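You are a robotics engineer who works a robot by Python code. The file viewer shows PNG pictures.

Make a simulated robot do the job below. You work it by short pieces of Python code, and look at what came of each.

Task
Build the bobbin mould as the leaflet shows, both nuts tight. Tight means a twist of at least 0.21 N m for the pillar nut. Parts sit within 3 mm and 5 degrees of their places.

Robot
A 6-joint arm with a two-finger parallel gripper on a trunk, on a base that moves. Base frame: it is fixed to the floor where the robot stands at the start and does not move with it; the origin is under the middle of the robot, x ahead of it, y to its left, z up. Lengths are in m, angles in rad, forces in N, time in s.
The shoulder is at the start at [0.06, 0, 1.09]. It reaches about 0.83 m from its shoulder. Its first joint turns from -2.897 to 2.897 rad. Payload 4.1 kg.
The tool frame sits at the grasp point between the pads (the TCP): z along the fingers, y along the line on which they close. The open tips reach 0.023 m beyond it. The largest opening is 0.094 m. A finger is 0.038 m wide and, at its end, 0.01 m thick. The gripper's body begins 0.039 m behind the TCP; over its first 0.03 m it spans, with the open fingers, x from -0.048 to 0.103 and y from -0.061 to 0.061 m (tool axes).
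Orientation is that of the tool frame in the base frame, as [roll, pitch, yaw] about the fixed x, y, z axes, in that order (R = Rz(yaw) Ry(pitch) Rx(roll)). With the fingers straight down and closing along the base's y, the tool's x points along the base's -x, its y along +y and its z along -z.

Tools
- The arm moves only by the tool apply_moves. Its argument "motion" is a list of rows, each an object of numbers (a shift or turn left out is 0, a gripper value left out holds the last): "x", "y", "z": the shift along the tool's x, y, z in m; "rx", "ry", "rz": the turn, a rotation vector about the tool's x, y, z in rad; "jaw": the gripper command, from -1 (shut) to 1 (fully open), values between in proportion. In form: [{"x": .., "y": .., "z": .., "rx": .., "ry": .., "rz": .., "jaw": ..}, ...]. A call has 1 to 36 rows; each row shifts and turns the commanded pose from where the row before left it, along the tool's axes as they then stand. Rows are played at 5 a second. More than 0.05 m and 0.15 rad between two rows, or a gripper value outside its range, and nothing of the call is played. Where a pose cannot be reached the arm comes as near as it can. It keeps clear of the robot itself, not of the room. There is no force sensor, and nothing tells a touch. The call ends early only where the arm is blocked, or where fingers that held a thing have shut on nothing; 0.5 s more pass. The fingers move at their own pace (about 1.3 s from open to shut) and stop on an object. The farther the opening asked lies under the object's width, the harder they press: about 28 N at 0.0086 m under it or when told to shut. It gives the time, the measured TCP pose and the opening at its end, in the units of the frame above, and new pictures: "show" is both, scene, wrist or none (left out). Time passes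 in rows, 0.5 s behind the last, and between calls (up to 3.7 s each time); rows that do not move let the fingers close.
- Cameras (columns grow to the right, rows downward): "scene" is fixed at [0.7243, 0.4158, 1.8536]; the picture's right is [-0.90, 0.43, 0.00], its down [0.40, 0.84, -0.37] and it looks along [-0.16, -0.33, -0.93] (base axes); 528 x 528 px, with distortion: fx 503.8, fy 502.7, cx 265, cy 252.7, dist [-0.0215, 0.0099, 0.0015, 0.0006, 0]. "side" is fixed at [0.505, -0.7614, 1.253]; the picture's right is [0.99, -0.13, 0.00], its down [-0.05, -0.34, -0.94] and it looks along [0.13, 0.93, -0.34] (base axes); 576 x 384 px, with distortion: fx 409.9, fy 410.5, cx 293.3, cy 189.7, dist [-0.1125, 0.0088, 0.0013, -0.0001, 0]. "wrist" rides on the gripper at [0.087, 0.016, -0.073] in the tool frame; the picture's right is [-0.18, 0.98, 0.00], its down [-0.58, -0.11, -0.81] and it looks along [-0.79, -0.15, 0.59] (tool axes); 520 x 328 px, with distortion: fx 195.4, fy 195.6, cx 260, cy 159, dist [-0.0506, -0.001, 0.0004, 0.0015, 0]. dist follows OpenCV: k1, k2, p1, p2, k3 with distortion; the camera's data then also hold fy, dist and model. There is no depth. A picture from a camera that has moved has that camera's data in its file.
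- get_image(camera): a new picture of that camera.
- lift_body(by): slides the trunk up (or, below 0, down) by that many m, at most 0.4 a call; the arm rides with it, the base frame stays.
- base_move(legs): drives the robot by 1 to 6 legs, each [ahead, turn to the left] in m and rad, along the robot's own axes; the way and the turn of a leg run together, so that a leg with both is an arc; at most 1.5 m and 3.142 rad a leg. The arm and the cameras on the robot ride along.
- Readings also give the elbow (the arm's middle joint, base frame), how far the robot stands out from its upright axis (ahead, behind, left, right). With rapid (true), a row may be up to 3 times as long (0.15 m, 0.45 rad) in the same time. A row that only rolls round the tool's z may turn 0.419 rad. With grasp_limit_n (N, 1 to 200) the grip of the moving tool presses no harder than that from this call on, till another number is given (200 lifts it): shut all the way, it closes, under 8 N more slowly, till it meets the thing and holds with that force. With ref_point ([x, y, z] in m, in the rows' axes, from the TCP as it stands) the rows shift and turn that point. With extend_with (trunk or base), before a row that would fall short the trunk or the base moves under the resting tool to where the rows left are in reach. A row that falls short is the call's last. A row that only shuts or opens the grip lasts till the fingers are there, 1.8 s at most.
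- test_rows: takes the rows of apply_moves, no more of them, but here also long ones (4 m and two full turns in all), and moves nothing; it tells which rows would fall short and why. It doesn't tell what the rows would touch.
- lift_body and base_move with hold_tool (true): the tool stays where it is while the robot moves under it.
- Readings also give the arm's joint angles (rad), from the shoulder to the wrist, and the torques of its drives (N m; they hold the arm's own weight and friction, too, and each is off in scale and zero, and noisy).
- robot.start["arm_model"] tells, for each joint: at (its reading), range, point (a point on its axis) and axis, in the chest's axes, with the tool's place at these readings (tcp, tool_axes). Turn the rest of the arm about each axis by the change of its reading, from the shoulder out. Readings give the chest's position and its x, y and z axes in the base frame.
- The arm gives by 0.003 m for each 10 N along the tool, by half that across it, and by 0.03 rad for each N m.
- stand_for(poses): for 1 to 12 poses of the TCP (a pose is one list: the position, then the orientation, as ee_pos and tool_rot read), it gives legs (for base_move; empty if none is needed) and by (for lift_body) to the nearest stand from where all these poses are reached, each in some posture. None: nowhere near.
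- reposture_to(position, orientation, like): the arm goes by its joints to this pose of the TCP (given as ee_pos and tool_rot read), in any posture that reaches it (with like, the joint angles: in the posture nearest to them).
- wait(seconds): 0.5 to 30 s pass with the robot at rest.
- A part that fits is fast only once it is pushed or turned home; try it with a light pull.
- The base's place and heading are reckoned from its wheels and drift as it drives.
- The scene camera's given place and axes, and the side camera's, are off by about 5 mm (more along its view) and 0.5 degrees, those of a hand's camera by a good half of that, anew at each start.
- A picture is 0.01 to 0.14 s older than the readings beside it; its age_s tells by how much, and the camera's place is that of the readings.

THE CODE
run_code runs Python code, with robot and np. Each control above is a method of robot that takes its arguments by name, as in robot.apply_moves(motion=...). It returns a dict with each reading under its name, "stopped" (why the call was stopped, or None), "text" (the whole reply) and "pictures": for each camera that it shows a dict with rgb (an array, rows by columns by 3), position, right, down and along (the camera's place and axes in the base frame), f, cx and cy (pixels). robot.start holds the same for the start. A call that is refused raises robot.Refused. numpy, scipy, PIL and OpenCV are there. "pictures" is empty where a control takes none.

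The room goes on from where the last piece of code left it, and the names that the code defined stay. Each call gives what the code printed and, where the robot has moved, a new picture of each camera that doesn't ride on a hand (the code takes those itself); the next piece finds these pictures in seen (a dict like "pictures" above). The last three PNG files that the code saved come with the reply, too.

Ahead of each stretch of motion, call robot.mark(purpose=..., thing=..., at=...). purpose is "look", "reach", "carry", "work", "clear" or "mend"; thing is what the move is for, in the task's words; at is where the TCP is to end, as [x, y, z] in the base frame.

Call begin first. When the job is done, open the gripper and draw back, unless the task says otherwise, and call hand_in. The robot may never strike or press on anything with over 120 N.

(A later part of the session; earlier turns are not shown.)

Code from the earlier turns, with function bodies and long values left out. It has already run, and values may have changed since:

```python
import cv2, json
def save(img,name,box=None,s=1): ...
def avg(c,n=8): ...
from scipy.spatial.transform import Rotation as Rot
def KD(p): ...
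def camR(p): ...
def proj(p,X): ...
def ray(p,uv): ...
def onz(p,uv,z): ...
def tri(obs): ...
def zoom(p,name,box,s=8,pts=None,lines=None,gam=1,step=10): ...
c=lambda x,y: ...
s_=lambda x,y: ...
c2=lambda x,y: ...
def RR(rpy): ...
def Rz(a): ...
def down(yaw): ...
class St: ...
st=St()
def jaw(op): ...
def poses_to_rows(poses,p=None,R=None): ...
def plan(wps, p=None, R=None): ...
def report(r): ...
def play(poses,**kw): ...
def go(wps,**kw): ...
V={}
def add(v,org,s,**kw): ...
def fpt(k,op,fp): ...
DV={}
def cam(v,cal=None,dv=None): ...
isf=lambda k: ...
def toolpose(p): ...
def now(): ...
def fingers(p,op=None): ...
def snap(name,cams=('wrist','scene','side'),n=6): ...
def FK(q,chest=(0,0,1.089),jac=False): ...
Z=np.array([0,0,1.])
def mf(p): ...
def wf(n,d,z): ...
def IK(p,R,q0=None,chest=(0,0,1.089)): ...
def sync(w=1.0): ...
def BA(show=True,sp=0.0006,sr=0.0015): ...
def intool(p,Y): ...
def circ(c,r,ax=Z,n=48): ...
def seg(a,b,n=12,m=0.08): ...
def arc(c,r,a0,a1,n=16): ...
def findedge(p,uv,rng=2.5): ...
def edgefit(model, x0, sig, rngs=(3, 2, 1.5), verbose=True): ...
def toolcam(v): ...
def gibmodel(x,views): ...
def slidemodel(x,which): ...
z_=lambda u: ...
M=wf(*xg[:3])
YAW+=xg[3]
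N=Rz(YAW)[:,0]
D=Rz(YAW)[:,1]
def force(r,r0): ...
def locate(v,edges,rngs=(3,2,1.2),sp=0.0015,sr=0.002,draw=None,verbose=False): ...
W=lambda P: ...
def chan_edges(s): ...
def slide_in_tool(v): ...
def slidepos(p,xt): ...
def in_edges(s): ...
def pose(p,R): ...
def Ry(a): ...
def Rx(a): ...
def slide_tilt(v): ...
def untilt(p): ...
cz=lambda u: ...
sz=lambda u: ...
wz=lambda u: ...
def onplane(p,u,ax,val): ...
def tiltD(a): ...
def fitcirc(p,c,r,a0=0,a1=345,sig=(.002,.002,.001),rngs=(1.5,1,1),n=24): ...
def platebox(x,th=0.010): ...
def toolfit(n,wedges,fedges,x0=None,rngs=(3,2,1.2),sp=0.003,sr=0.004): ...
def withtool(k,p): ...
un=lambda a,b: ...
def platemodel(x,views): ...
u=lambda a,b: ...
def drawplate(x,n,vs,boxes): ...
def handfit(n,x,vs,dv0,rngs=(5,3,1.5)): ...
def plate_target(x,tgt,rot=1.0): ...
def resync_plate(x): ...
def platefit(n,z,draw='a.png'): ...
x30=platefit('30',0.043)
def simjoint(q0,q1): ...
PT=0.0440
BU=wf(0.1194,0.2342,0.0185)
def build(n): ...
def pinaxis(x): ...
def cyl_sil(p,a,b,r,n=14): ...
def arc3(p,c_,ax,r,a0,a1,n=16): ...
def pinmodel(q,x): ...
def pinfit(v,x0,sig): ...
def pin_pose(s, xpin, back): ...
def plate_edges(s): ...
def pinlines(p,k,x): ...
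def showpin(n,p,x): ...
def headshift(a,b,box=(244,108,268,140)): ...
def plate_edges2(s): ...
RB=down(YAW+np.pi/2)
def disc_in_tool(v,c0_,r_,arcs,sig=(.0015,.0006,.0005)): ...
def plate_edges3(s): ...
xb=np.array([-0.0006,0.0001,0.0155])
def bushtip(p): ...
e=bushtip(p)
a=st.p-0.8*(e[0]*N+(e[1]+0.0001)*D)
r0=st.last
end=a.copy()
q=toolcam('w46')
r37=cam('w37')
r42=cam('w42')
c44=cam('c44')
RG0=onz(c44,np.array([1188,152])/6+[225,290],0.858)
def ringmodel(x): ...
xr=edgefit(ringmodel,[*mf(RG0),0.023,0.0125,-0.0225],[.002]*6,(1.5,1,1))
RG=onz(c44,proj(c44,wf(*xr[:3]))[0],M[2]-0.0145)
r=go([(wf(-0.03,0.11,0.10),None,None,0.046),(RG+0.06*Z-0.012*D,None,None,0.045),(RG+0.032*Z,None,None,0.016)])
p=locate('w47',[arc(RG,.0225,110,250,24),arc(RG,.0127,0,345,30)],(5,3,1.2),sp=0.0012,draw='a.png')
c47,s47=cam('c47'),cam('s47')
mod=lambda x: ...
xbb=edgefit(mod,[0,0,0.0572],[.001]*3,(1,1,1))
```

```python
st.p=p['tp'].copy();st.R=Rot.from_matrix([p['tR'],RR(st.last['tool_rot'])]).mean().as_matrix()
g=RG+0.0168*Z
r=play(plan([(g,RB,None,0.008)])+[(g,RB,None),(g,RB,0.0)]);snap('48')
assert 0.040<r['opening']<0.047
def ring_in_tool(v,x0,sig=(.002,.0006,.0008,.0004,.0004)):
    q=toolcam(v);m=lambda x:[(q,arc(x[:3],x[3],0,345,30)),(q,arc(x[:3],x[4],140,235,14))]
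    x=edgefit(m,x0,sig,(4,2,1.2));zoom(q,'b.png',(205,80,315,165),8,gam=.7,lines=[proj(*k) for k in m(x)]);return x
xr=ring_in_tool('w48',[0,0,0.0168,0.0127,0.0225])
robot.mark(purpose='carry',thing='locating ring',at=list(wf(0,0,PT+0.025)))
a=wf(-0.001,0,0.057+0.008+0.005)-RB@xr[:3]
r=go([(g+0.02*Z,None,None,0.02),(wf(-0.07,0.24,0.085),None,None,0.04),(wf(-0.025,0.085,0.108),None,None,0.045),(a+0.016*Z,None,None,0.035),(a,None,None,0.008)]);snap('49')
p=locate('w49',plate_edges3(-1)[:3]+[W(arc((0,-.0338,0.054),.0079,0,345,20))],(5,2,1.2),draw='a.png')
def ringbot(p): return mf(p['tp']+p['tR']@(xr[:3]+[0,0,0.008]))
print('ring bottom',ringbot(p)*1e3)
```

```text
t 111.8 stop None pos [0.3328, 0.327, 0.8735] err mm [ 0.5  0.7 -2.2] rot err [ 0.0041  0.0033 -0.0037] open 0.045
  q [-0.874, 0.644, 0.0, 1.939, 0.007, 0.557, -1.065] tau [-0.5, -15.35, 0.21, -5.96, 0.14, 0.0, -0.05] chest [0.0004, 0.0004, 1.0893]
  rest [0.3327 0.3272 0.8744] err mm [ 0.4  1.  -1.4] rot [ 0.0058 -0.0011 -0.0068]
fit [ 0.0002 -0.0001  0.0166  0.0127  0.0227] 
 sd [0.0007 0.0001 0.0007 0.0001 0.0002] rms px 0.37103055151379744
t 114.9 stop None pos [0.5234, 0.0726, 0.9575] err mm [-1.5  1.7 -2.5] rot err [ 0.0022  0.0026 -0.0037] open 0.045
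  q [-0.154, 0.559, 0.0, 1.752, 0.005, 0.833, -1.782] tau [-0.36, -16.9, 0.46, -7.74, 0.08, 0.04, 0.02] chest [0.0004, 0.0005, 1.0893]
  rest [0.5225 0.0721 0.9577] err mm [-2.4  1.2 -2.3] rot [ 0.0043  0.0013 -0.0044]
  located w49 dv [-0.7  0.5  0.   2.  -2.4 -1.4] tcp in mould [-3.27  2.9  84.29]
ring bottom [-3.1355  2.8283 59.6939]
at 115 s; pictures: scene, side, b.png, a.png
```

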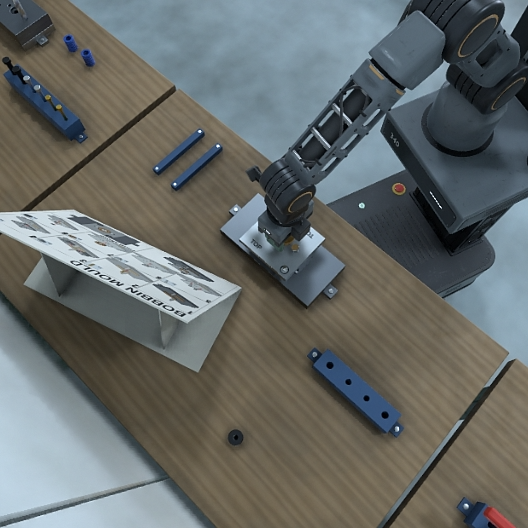

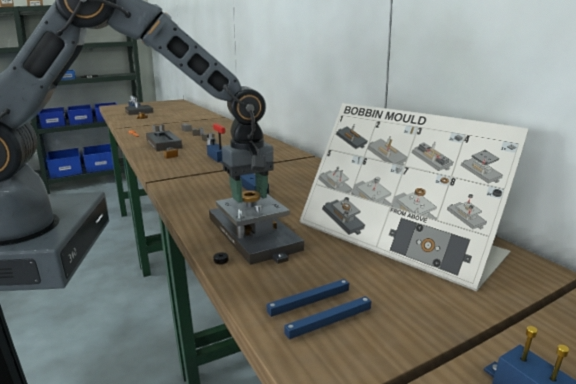

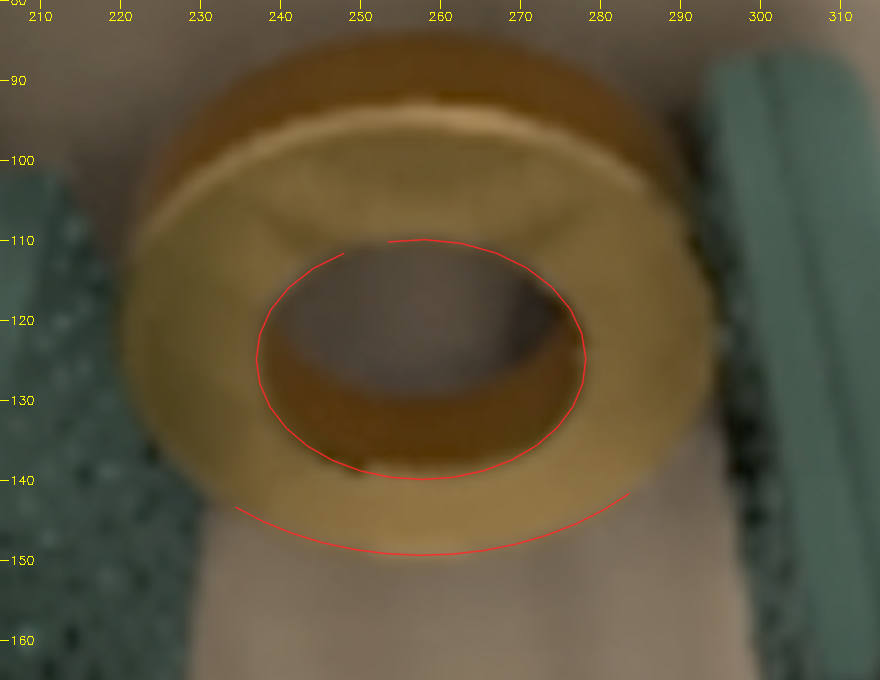

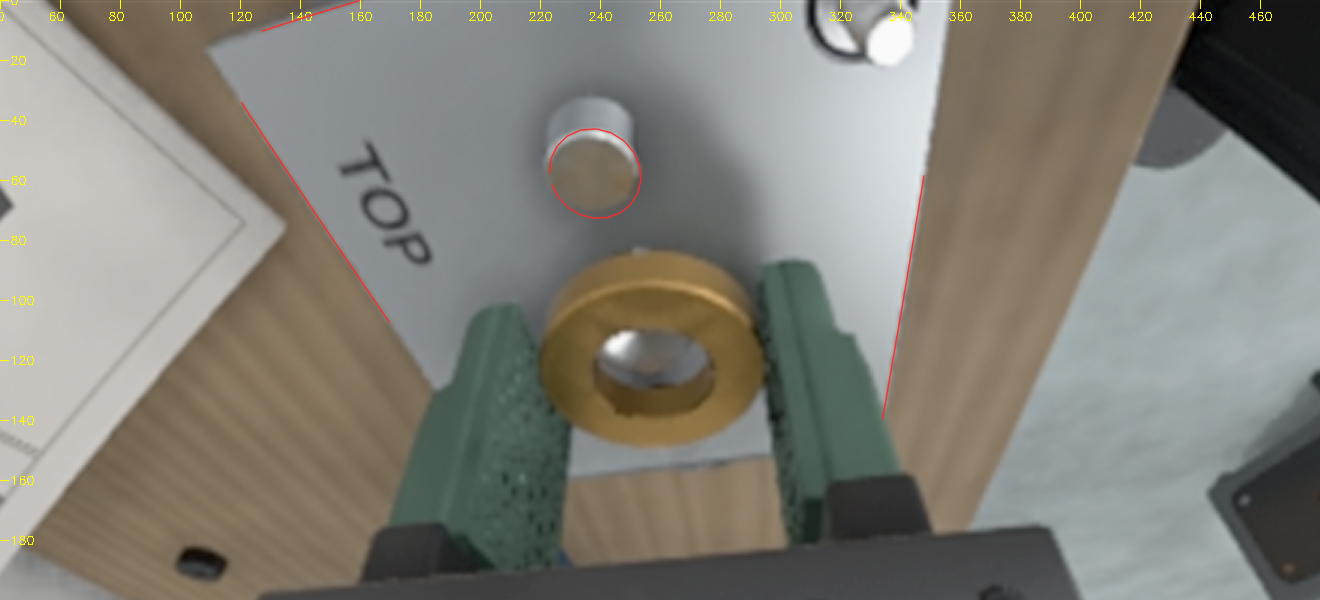

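```python
p=locate('w49',plate_edges3(-1)[:3],(5,2,1.2));e=ringbot(p);print(e*1e3);st.p=p['tp'].copy()
r=go([(st.p-e[0]*N-(e[1]+0.0002)*D-0.0008*Z,None,None,0.003)]);snap('50')
p=locate('w50',plate_edges3(-1)[:3],(5,2,1.2));e=ringbot(p);print(e*1e3)
T=lambda P:p['tp']+P@p['tR'].T
L=[W(arc((0,-.0002,.057),.012,0,360,40)),T(arc(xr[:3]+[0,0,.008],.0127,120,250))]
save(np.hstack([zoom(p,None,(225,95,290,150),10,gam=.7,lines=l) for l in (None,[proj(p,k) for k in L])]),'a.png')
ims=[]
for k,b in [('c50',(262,215,302,255)),('s50',(230,175,270,215))]:
    q=cam(k);ims.append(zoom(q,None,b,15,gam=.7,lines=[proj(q,T(arc(xr[:3],.023,0,360,40)))]))
save(np.hstack(ims),'b.png')
```

```text
located w49 dv [-0.6  0.9  0.1  0.9  0.3 -1.6] tcp in mould [-3.04  3.26 84.38]
[-2.9832  3.1851 59.782 ]
t 115.5 stop None pos [0.5295, 0.0691, 0.9579] err mm [ 3.6 -1.8  0.9] rot err [ 0.0041  0.0033 -0.0037] open 0.045
  q [-0.147, 0.571, 0.0, 1.73, 0.005, 0.841, -1.789] tau [-0.25, -16.38, 0.23, -8.03, 0.09, 0.08, 0.01] chest [0.0006, 0.0004, 1.0893]
  rest [0.5291 0.0694 0.9582] err mm [ 3.2 -1.5  1.2] rot [ 0.0042  0.0008 -0.0043]
  located w50 dv [-1.6  1.6 -0.1  1.2  0.5 -1.9] tcp in mould [ 1.49 -0.64 84.63]
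[ 1.5637 -0.7119 60.0368]
at 116 s; pictures: scene, side, a.png, b.png
```

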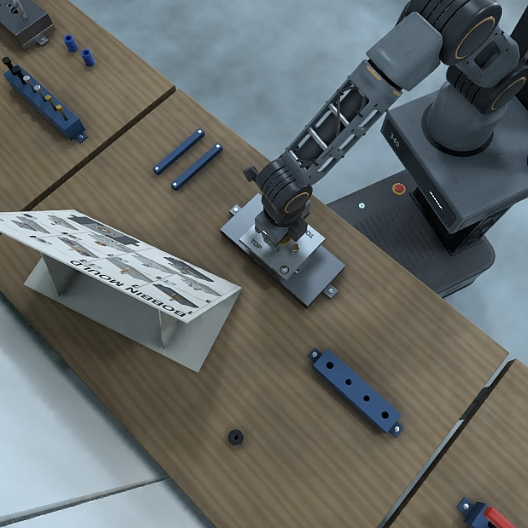

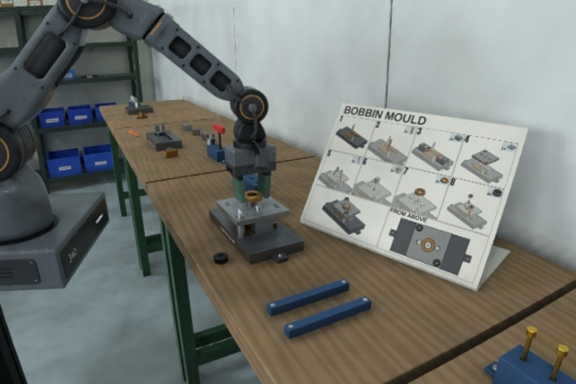

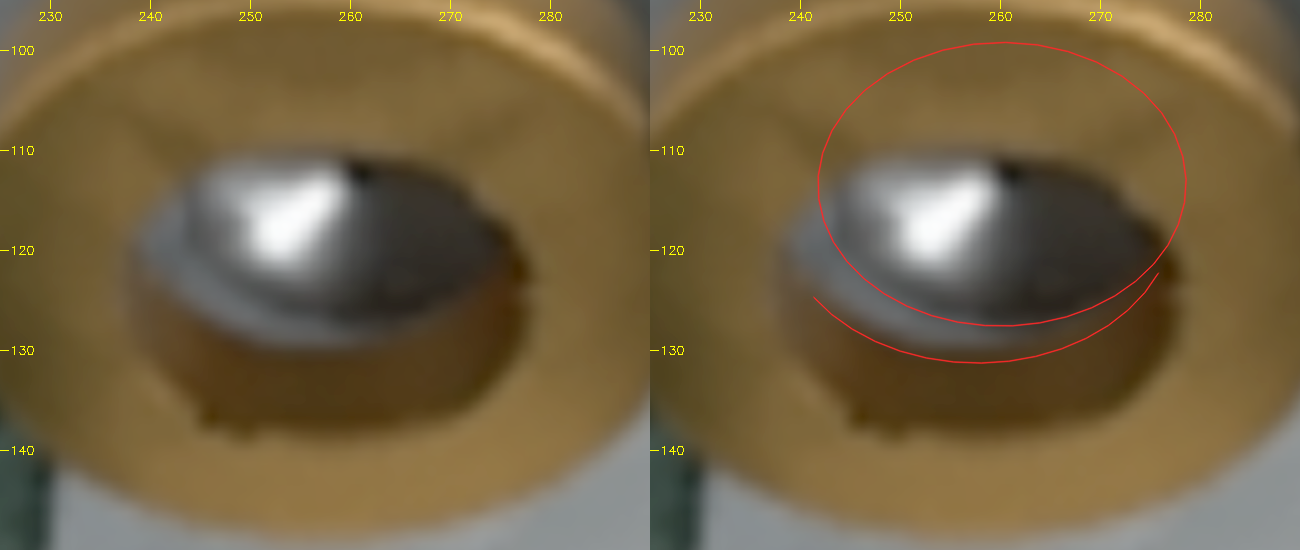

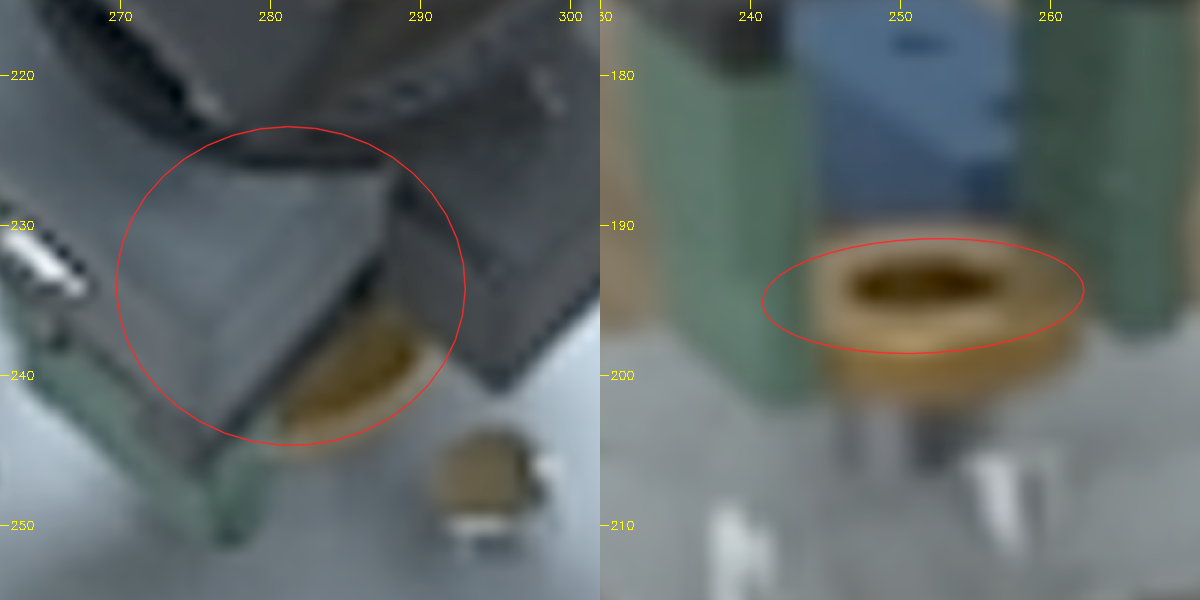

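```python
xr[:3]=[0.0007,-0.0001,0.0161]
def ringbot(p): return mf(p['tp']+p['tR']@(xr[:3]+[0,0,0.009]))
st.p=p['tp'].copy();r0=st.last;a=st.p-0.0015*N+0.0009*D
robot.mark(purpose='work',thing='locating ring',at=list(wf(0,0,PT+0.025)))
r=go([(a-0.001*Z,None,None,0.003),(a-0.007*Z,None,None,0.002)]);F=force(r,r0);snap('51')
p=locate('w51',plate_edges3(-1)[:3],(5,2,1.2));e=ringbot(p);print(e*1e3)
if e[2]<0.0542 and F[2]>-5:
    r=go([(st.p-(e[2]-PT+0.0012)*Z,None,None,0.004)]);F=force(r,r0);snap('52')
    p=locate('w52',plate_edges3(-1)[:3],(5,2,1.2));e=ringbot(p);print(e*1e3)
zoom(p,'a.png',(205,60,315,165),8,gam=.7)
```

```text
t 116.7 stop None pos [0.5264, 0.0703, 0.9501] err mm [ 0.6 -1.  -1. ] rot err [ 0.0041  0.0033 -0.0037] open 0.045
  q [-0.147, 0.579, 0.0, 1.744, 0.009, 0.82, -1.791] tau [0.06, -16.24, 0.1, -7.84, -0.17, 0.23, 0.07] chest [0.0006, 0.0006, 1.0892]
  push (n,d,z) N [-1.  -1.   0.2] dtau [ 0.31  0.14 -0.13  0.19 -0.26  0.15  0.06]
  rest [0.5256 0.0704 0.9515] err mm [-0.3 -0.9  0.4] rot [ 0.006   0.0023 -0.0048]
  located w51 dv [-0.4  0.9 -0.5  1.7  0.6 -1. ] tcp in mould [-0.58  0.52 77.53]
[-0.4819  0.0293 52.4248]
t 117.6 stop None pos [0.5265, 0.0694, 0.9424] err mm [ 0.7 -1.9  0.9] rot err [ 0.0041  0.0033 -0.0037] open 0.045
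  q [-0.15, 0.597, 0.0, 1.744, 0.007, 0.801, -1.787] tau [-0.42, -16.78, 0.47, -6.95, -0.01, 0.16, 0.04] chest [0.0004, 0.0004, 1.0893]
  push (n,d,z) N [-0.9  0.1 -1. ] dtau [-0.17 -0.4   0.24  1.08 -0.1   0.08  0.03]
  rest [0.5269 0.0711 0.9427] err mm [ 1.  -0.2  1.2] rot [ 0.004   0.0004 -0.0067]
  located w52 dv [-1.6  0.9 -0.1  1.3  0.9 -1. ] tcp in mould [-0.29  1.1  69.06]
[-0.1825  0.5358 43.9602]
at 118 s; pictures: scene, side, a.png
```

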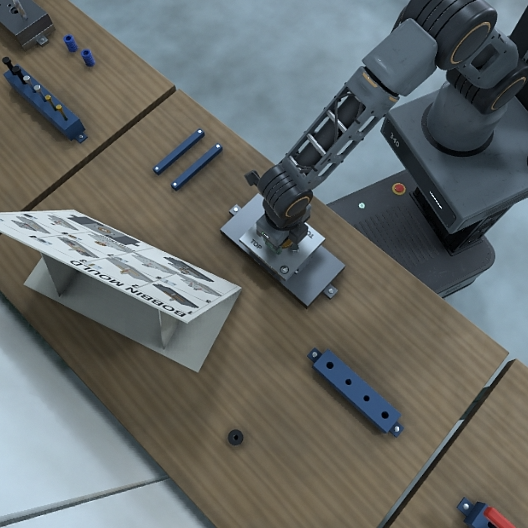

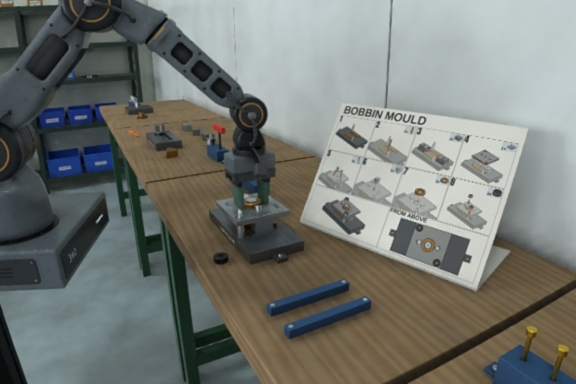

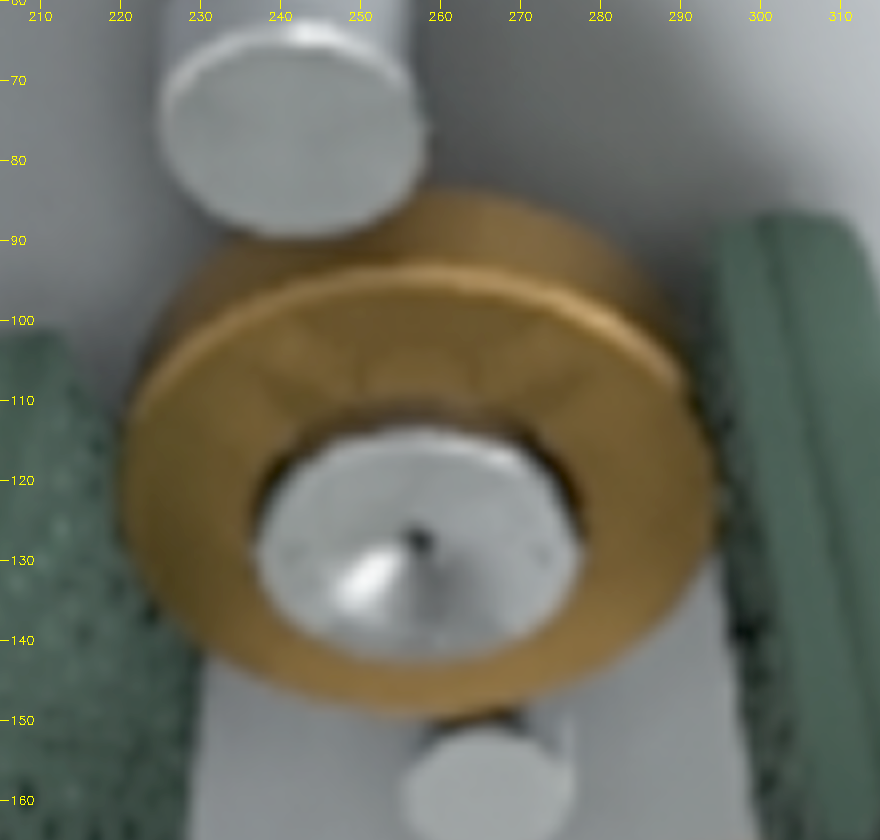

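```python
c52,s52=cam('c52'),cam('s52')
NA0=mf(onz(c52,np.array([600,102])/8+[210,180],M[2]-0.010));print(NA0)
w19=cam('w19');w18=cam('w18')
def nutmodel(x):
    top=x[:3];bot=np.array([x[0],x[1],-0.0225])
    return [(c52,W(arc(top,x[3],150,310,14))),(c52,W(arc(top,x[4],0,330,12))),(s52,W(arc(top,x[3],10,130,12))),(s52,W(arc(bot,x[3],200,300,12)))]+[(s52,e) for e in cyl_sil(s52,W(bot)+.002*Z,W(top)-.002*Z,x[3],4)]
xn=edgefit(nutmodel,[*NA0,0.014,0.004],[.002]*5,(1.5,1,1))
save(np.hstack([zoom(c52,None,(270,180,300,210),16,lines=[proj(*m) for m in nutmodel(xn)[:2]],gam=.7),zoom(s52,None,(205,243,235,273),16,lines=[proj(*m) for m in nutmodel(xn)[2:]],gam=.7)]),'a.png')
NA=wf(*xn[:3])
edge=np.r_[seg((-.06,-.064,0),(-.06,0,0),30,0),seg((-.06,-.064,0),(0,-.064,0),30,0)]
for dy in range(-40,130,10):
    P_=(W(edge)-NA)@down(YAW+np.radians(dy))
    dist=lambda x0,x1,y:np.hypot(np.maximum(0,np.maximum(x0-P_[:,0],P_[:,0]-x1)),np.maximum(0,np.abs(P_[:,1])-y)).min()*1e3
    print(dy,round(dist(-.027,.027,.048),1),round(dist(-.048,0,.018),1))
# stud top
w46=cam('w46');w26=cam('w26')
print(mf(tri([(w46,np.array((930,106))/3+[40,0]),(cam('w41'),np.array((907,324))/3+[40,0]),(cam('w7'),np.array((184,403))/3+[40,0]),(cam('w17'),np.array((283,445))/3+[40,0])])[0])*1e3)
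print(mf(tri([(cam('w36'),np.array((905,327))/3+[40,0]),(cam('w11'),np.array((252,361))/3+[40,0]),(cam('w12'),np.array((261,426))/3+[40,0]),(cam('w34'),np.array((903,183))/4+[100,0])])[0])*1e3)
```

```text
[-0.1039 -0.0839 -0.01  ]
fit [-0.1039 -0.0838 -0.0111  0.0138  0.0028] 
 sd [0.0002 0.0003 0.0003 0.0002 0.0004] rms px 0.2420880979592431
-40 0.0 25.4
-30 0.0 21.1
-20 2.2 15.6
-10 9.0 9.1
0 16.9 1.8
10 19.7 0.0
20 21.0 0.0
30 20.9 0.0
40 19.4 0.0
50 16.4 0.1
60 12.1 4.4
70 6.6 10.6
80 0.1 17.9
90 0.0 25.9
100 0.0 28.7
110 0.0 30.0
120 0.0 30.3
[-45.8118 -48.1724  61.3742]
[46.1459 48.0065 61.3612]
at 118 s; pictures: a.png
```

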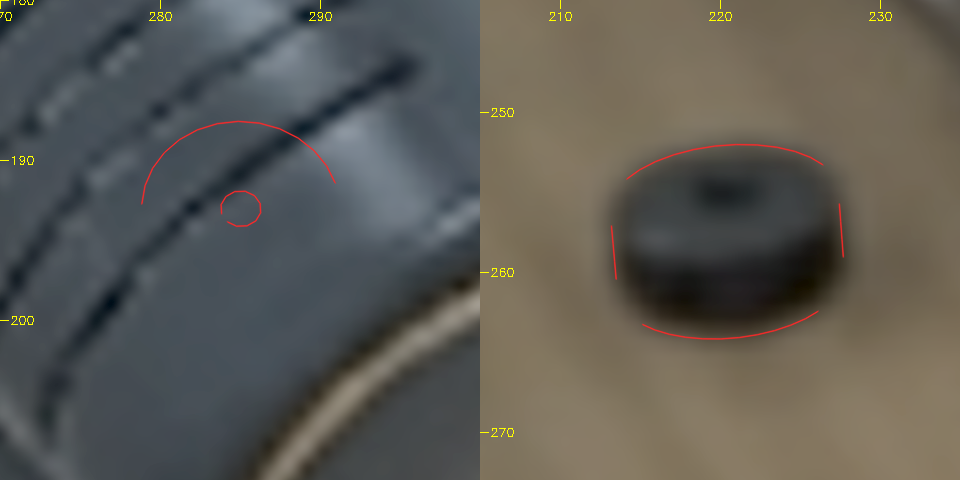

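```python
c52=cam('c47');xn=edgefit(nutmodel,[*NA0,0.014,0.004],[.002]*5,(1.5,1,1));NA=wf(*xn[:3])
st.p=wf(-0.0002,0.0009,0.0685);RN=down(YAW+np.radians(68))
robot.mark(purpose='clear',thing='locating ring',at=list(wf(0,0,0.102)))
r=play([(st.p,st.R,0.054)]+plan([(wf(0,0,0.085),None,None,0.02),(wf(-0.004,-0.004,0.104),None,None,0.02)]))
robot.mark(purpose='reach',thing='first pillar nut',at=list(NA+0.014*Z))
r=go([(wf(-0.095,-0.078,0.10),RN,0.042,0.04),(NA+0.07*Z,None,None,0.045),(NA+0.034*Z,None,None,0.018)]);snap('53')
def nut_in_tool(v,x0,sig=(.002,.002,.001,.0002,.0004),outer=((100,260),)):
    q=toolcam(v);m=lambda x:[(q,arc(x[:3],x[4],0,340,18))]+[(q,arc(x[:3],x[3],a,b,16)) for a,b in outer]+[(q,arc(x[:3]+np.array([0,0,x[5]]),x[3],-45,55,14))]
    x=edgefit(m,x0,list(sig)+[.0005],(4,2,1.2));zoom(q,'b.png',(215,70,305,160),9,gam=.6,lines=[proj(*k) for k in m(x)]);return x
p=cam('w53');print(intool(p,NA))
xN=nut_in_tool('w53',[*intool(p,NA),0.0138,0.004,0.012])
zoom(p,'a.png',(40,0,480,200),3,gam=.7,step=20)
```

```text
fit [-0.104  -0.0841 -0.011   0.0138  0.0041] 
 sd [0.0002 0.0002 0.0002 0.0002 0.0002] rms px 0.20485050656028553
t 119.0 stop None pos [0.5273, 0.0651, 0.9785] err mm [ 3.7 -0.8  1.1] rot err [ 0.0049  0.0012 -0.0037] open 0.0539
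  q [-0.136, 0.525, 0.0, 1.737, 0.005, 0.88, -1.799] tau [-0.63, -15.09, 0.33, -7.89, 0.08, 0.15, 0.01] chest [0.0004, 0.0004, 1.0892]
t 120.7 stop None pos [0.4618, -0.0447, 0.897] err mm [ 2.9 -0.1  0.5] rot err [-0.001   0.0016 -0.0027] open 0.0419
  q [0.112, 0.548, 0.0, 2.023, -0.002, 0.572, -1.66] tau [-0.58, -14.52, -0.14, -6.08, 0.09, -0.03, 0.02] chest [0.0002, 0.0004, 1.0893]
  rest [ 0.4629 -0.0452  0.8973] err mm [ 4.  -0.6  0.8] rot [-0.001   0.0013 -0.0043]
[-0.0006  0.004   0.0348]
fit [0.     0.0025 0.0351 0.0138 0.0042 0.0115] 
 sd [0.0007 0.0001 0.0008 0.0001 0.0001 0.0003] rms px 0.2797748035126472
at 121 s; pictures: scene, side, b.png, a.png
```

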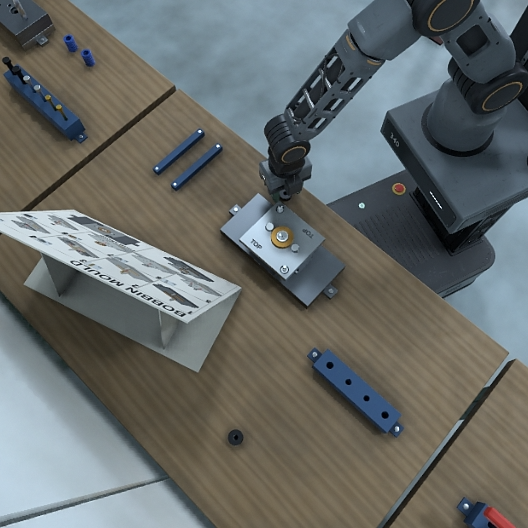

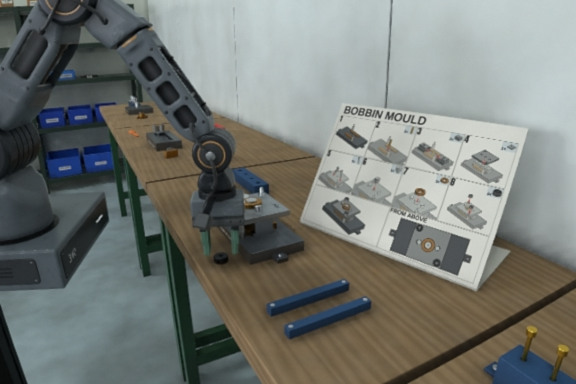

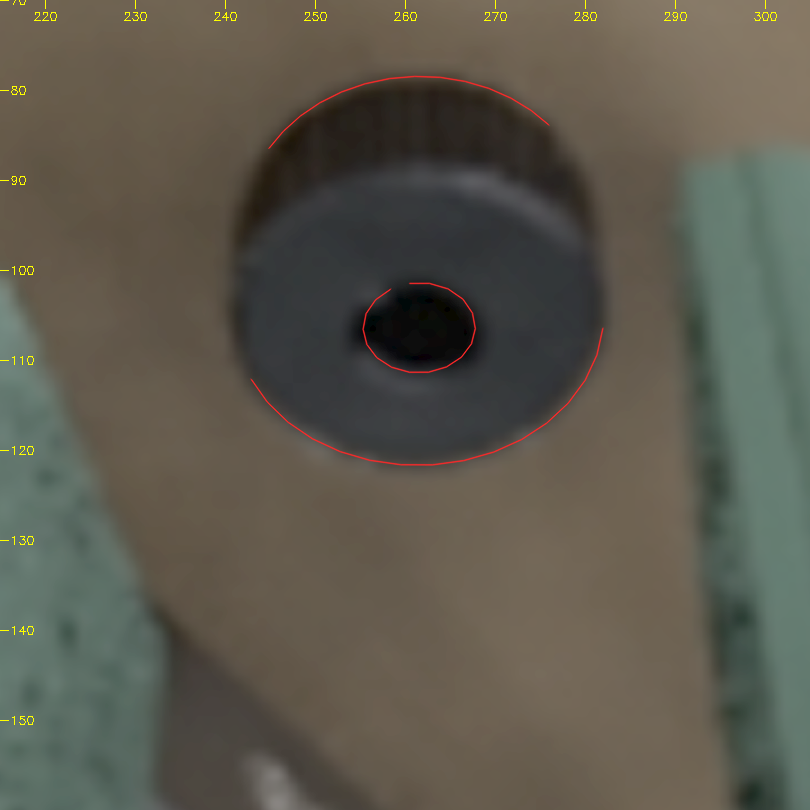

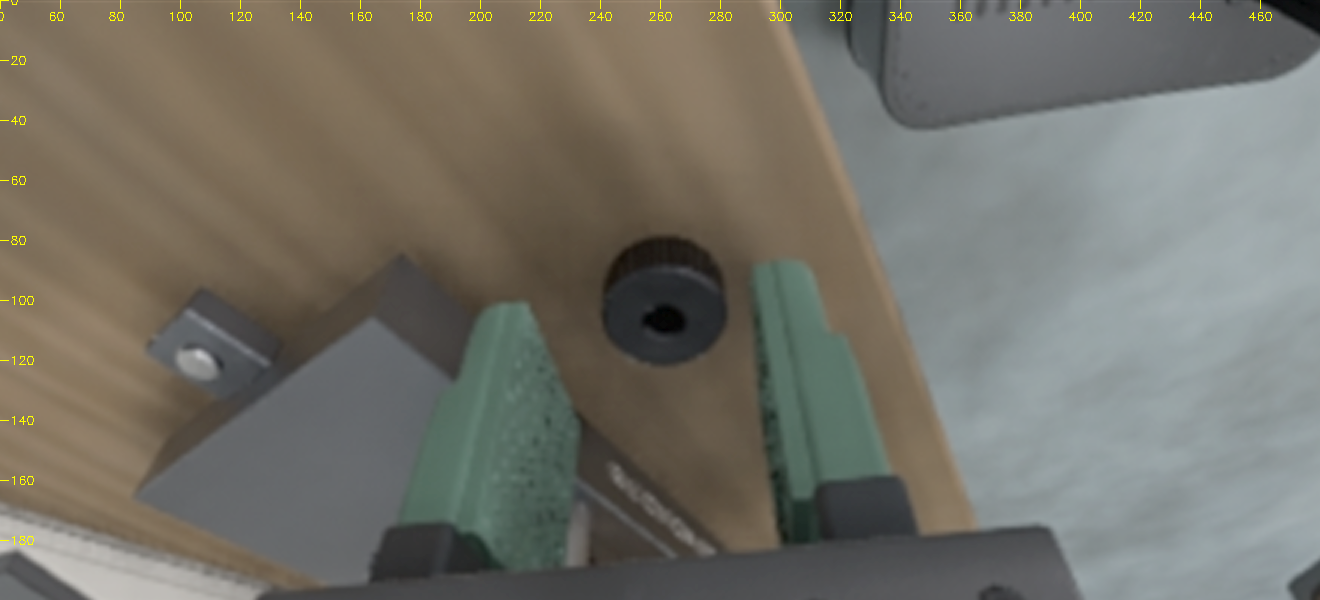

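```python
st.R=Rot.from_matrix([p['tR'],RR(st.last['tool_rot'])]).mean().as_matrix();st.p=NA-st.R@xN[:3]
g=NA+0.014*Z
r=play(plan([(g+0.011*Z,RN,None,0.011),(g,None,None,0.006)])+[(g,RN,None),(g,RN,0.0)]);snap('54')
assert 0.024<r['opening']<0.030
xN=nut_in_tool('w54',[0,0,0.014,0.0138,0.0042,0.0115],(.002,.0006,.0008,.0001,.0002),((140,235),))
PA=wf(-0.0459,-0.0481,0.0614);PB=wf(0.0461,0.048,0.0614)
robot.mark(purpose='carry',thing='first pillar nut',at=list(PA+0.026*Z))
RA=down(2.85);a=PA+0.005*Z-RA@(xN[:3]+[0,0,0.012])
r=go([(g+0.022*Z,None,None,0.022),(wf(-0.098,-0.08,0.085),down(2.2),None,0.03),(a+0.012*Z,RA,None,0.03),(a,None,None,0.006)]);snap('55')
p=cam('w55');zoom(p,'a.png',(40,0,480,200),3,gam=.7,step=20,lines=[proj(*m) for m in platemodel(x30,[(p,'nfrl')])])
zoom(V['s55'],'c.png',(210,175,270,235),13,gam=.7)
```

```text
t 122.4 stop None pos [0.4589, -0.0454, 0.8748] err mm [ 0.  -0.8 -1.7] rot err [-0.0019  0.0046  0.0043] open 0.0269
  q [0.112, 0.597, 0.0, 2.033, -0.003, 0.517, -1.667] tau [-0.51, -14.44, 0.34, -5.61, 0.05, 0.01, 0.01] chest [0.0004, 0.0004, 1.0893]
  rest [ 0.4585 -0.045   0.8757] err mm [-0.3 -0.4 -0.8] rot [0.0012 0.0019 0.0048]
fit [-0.0002 -0.0001  0.0138  0.0138  0.0045  0.012 ] 
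 sd [0.0006 0.0001 0.0006 0.0001 0.0001 0.0003] rms px 0.28214107118263976
t 125.4 stop None pos [0.4986, 0.0099, 0.9639] err mm [-1.9  0.3 -1.8] rot err [0.0031 0.0012 0.0026] open 0.0269
  q [-0.019, 0.471, 0.0, 1.878, 0.002, 0.794, -2.834] tau [-0.24, -15.66, 0.44, -8.13, 0.08, -0.04, 0.0] chest [0.0005, 0.0004, 1.0893]
  rest [0.4993 0.0082 0.9647] err mm [-1.2 -1.4 -1. ] rot [0.0013 0.0005 0.0026]
at 125 s; pictures: scene, side, b.png, a.png, c.png
```

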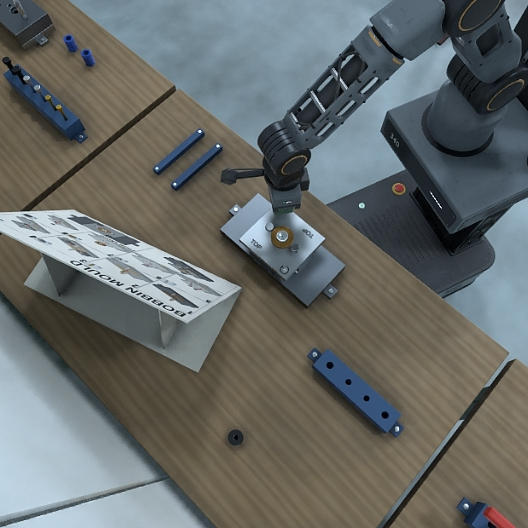

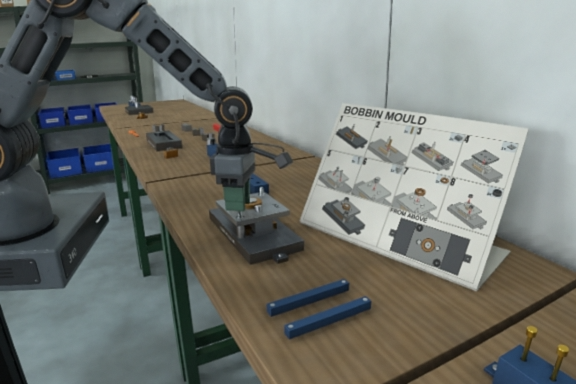

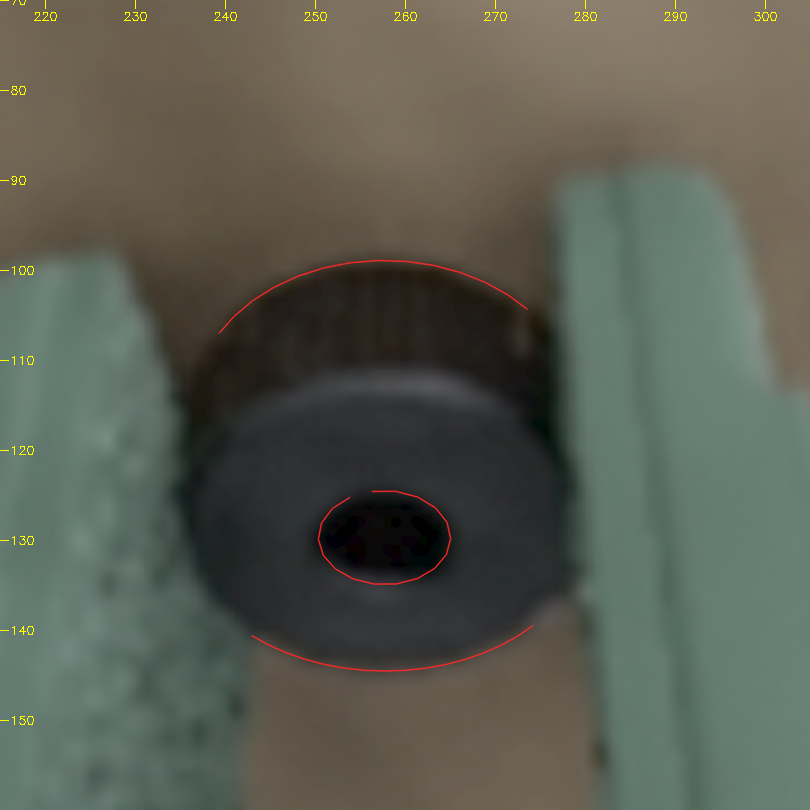

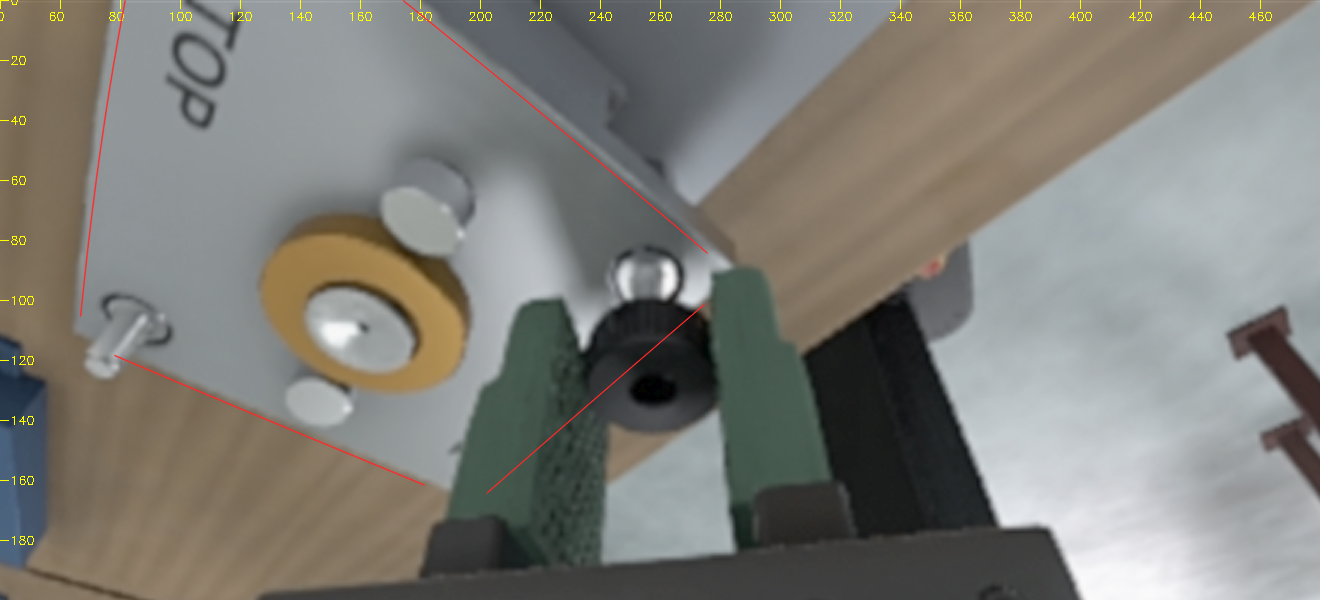

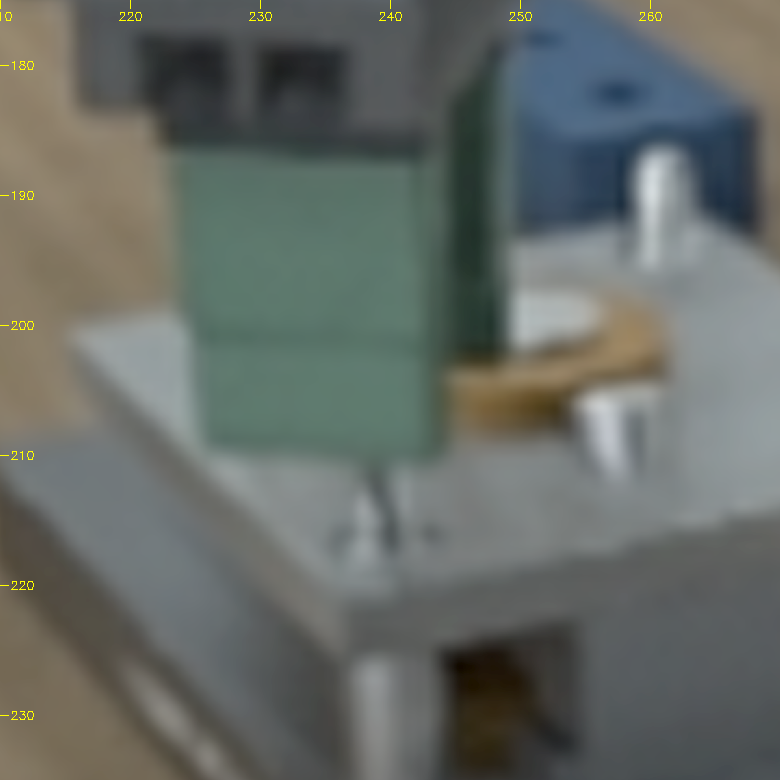

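```python
def handmask(v,nut=True):
    q=toolcam(v);h=q['op']/2+0.001;m=np.zeros(q['rgb'].shape[:2],np.uint8)
    for sy in(-1,1):
        P_=[(sx*.0195,sy*yy,z) for sx in(-1,1) for yy in(h,h+.013) for z in(-.035,.0235)]
        cv2.fillConvexPoly(m,cv2.convexHull(np.round(proj(q,P_)).astype(np.int32)),1)
    if nut: cv2.fillConvexPoly(m,cv2.convexHull(np.round(proj(q,np.r_[arc((0,0,.012),.015,0,360),arc((0,0,.028),.015,0,360)])).astype(np.int32)),1)
    m[172:,100:430]=1
    return cv2.dilate(m,np.ones((9,9),np.uint8))
def visible(v,curves):
    m=handmask(v);p=cam(v);out=[]
    for c_ in curves:
        dep=(c_-p['position'])@p['along'];ang=dep/np.linalg.norm(c_-p['position'],axis=1)
        u=np.round(np.clip(proj(p,c_),-50,900)).astype(int);ok=(ang>0.55)&(u[:,0]>5)&(u[:,0]<514)&(u[:,1]>5)&(u[:,1]<322)
        ok&=m[np.clip(u[:,1],0,327),np.clip(u[:,0],0,519)]==0
        for run in np.split(np.arange(len(ok)),np.where(np.diff(ok.astype(int)))[0]+1):
            if ok[run[0]] and len(run)>=3: out.append(c_[run])
    return out
pcs=[(-.0598,-.064,PT),(.0598,-.064,PT),(.0598,.064,PT),(-.0598,.064,PT)]
TOP=[W(seg(pcs[i-1],pcs[i],30,0.03)) for i in range(4)]+[W(arc((0,-.0002,.057),.0119,0,350,24))]
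def loc(n,draw='a.png',dv0=None,rngs=(5,2.5,1.2),sp=0.0015,sr=0.002):
    v='w'+n;DV[v]=np.array([-0.0013,0.001,-0.0003,0,0,0]) if dv0 is None else np.array(dv0);E=visible(v,TOP)
    def mod(x):
        p=cam(v,dv={v:x});return [(p,e) for e in E]
    DV[v]=edgefit(mod,DV[v],[sp]*3+[sr]*3,rngs,False);p=cam(v)
    print('  located',v,'dv',np.round(DV[v]*1e3,1),'tcp',np.round(mf(p['tp'])*1e3,2),'axis',Rz(YAW).T@p['tR'][:,2])
    if draw: zoom(p,draw,(40,0,480,200),3,lines=[proj(p,e) for e in E],gam=.7,step=20)
    return p
def nutbot(p): return p['tp']+p['tR']@(xN[:3]+[0,0,0.012])
p=loc('55');print('nut bottom - stud top',Rz(YAW).T@(nutbot(p)-PA)*1e3)
zoom(p,'b.png',(225,70,290,150),10,gam=.7,lines=[proj(p,W(arc((-.0459,-.0481,PT),.0088,0,360,30)))])
```

```text
located w55 dv [-2.6  1.9 -0.4 -0.5  0.1 -4.3] tcp [-49.09 -46.5   90.8 ] axis [-0.0003  0.0009 -1.    ]
nut bottom - stud top [-3.3467  1.8348  3.5604]
at 125 s; pictures: a.png, b.png
```

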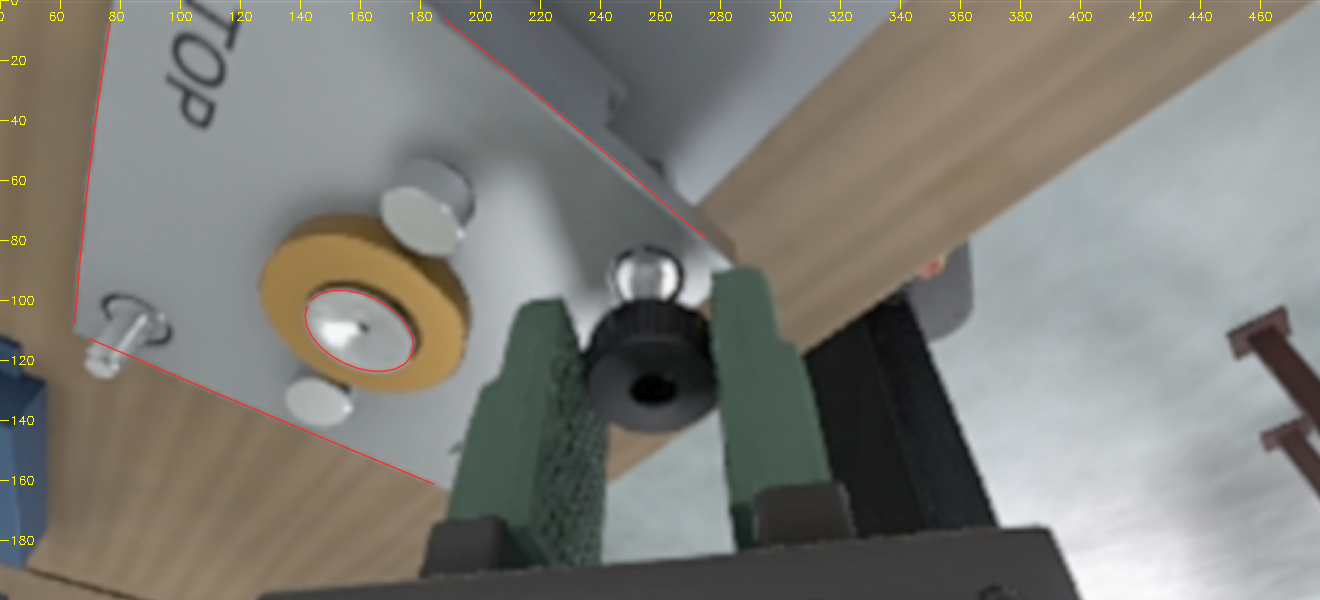

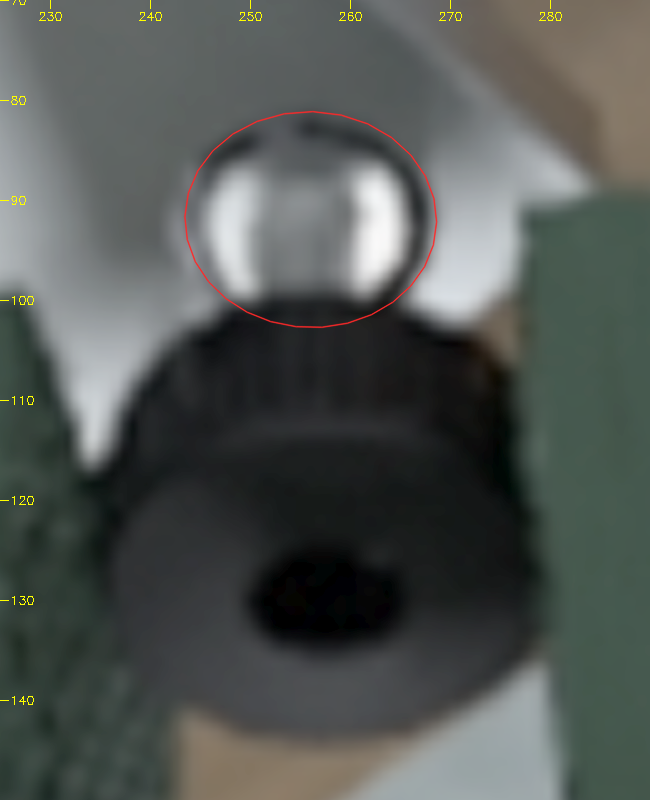

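```python
def showf(n,p,name='c.png'):
    ims=[]
    for k in 'sc':
        q=withtool(k+n,p);u=proj(q,p['tp']-0.015*Z)[0];ims.append(cv2.resize(zoom(q,None,(u[0]-22,u[1]-22,u[0]+22,u[1]+22),15,gam=.7,lines=fingers(q,p['op']+0.0013)),(660,660)))
    save(np.hstack(ims),name)
showf('55',p)
```

```text
at 125 s; pictures: c.png
```

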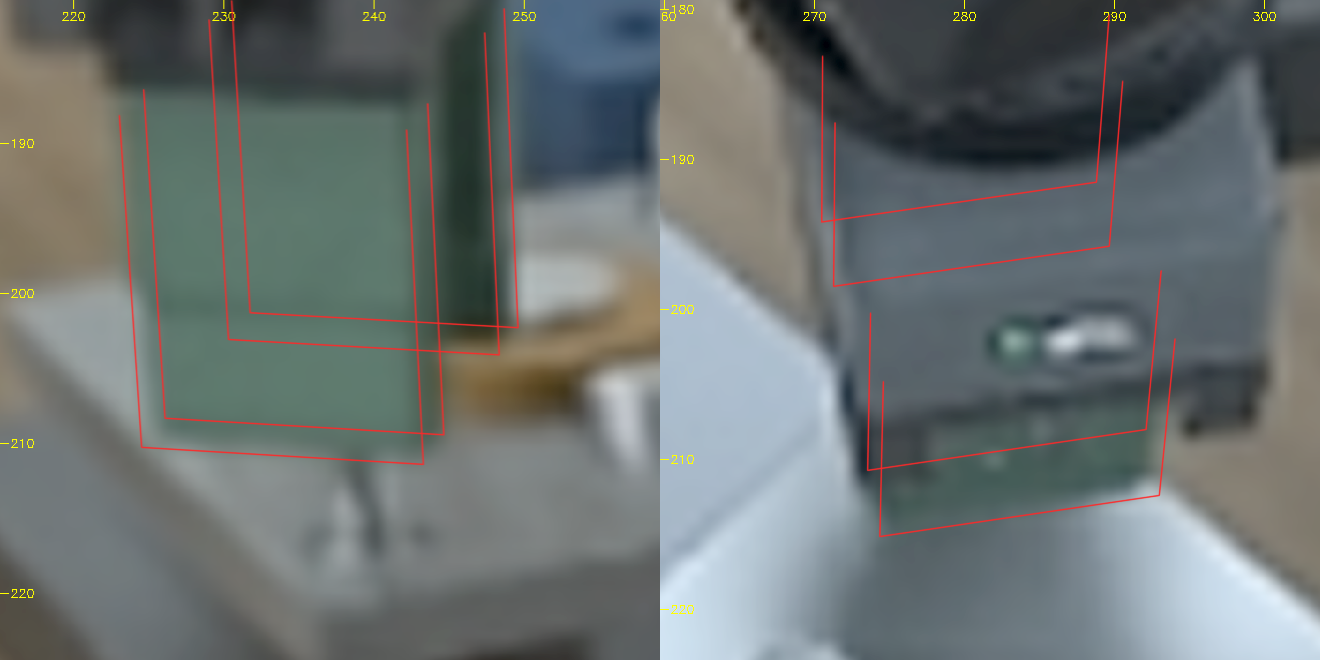

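```python
e=nutbot(p)-PA;st.p=p['tp'].copy()
r=go([(st.p-0.85*e*[1,1,0]-0.0018*Z,None,None,0.004)]);snap('56');p=loc('56',dv0=DV['w55']*[1,1,1,0,0,0]);e=nutbot(p)-PA;print(Rz(YAW).T@e*1e3)
assert np.linalg.norm(e[:2])<0.0016
rfree=r;st.p=p['tp'].copy();a=st.p-0.8*e*[1,1,0]
r=go([(a-0.0007*Z,None,None,0.003),(a-(e[2]+0.0035)*Z,None,None,0.002)]);force(r,rfree);snap('57');p=loc('57',dv0=DV['w55']*[1,1,1,0,0,0]);e=nutbot(p)-PA;print(Rz(YAW).T@e*1e3)
headshift('w56','w57')
```

```text
t 126.0 stop None pos [0.5028, 0.008, 0.9635] err mm [ 2.9 -1.7  1.1] rot err [0.0028 0.0002 0.0016] open 0.0269
  q [-0.017, 0.48, 0.0, 1.866, 0.002, 0.796, -2.836] tau [-0.65, -15.57, 0.59, -7.26, 0.07, -0.06, 0.02] chest [0.0006, 0.0004, 1.0893]
  rest [0.5039 0.0068 0.9621] err mm [ 4.  -2.9 -0.3] rot [ 0.0014 -0.0006  0.0011]
  located w56 dv [-3.3  2.8  1.6 -3.5  2.  -2.1] tcp [-45.65 -48.4   90.26] axis [-0.0021 -0.0015 -1.    ]
[ 0.0433 -0.13    3.0172]
t 127.0 stop None pos [0.5014, 0.0084, 0.9553] err mm [ 0.9 -1.2 -1.9] rot err [0.004  0.0009 0.0016] open 0.0269
  q [-0.017, 0.494, 0.0, 1.871, 0.005, 0.777, -2.838] tau [0.4, -14.96, 0.45, -7.22, -0.14, 0.06, -0.02] chest [0.0006, 0.0006, 1.0892]
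  push (n,d,z) N [-1.2 -1.8 -0.2] dtau [ 1.05  0.61 -0.14  0.04 -0.21  0.12 -0.04]
  rest [0.5024 0.0081 0.9559] err mm [ 1.9 -1.5 -1.3] rot [0.0028 0.0006 0.0029]
  located w57 dv [-2.4  1.4 -0.1 -0.1 -0.7 -2.5] tcp [-46.21 -48.18  82.29] axis [ 0.001   0.0025 -1.    ]
[-0.4366  0.1966 -4.9479]
at 127 s; pictures: scene, side, a.png, b.png
```

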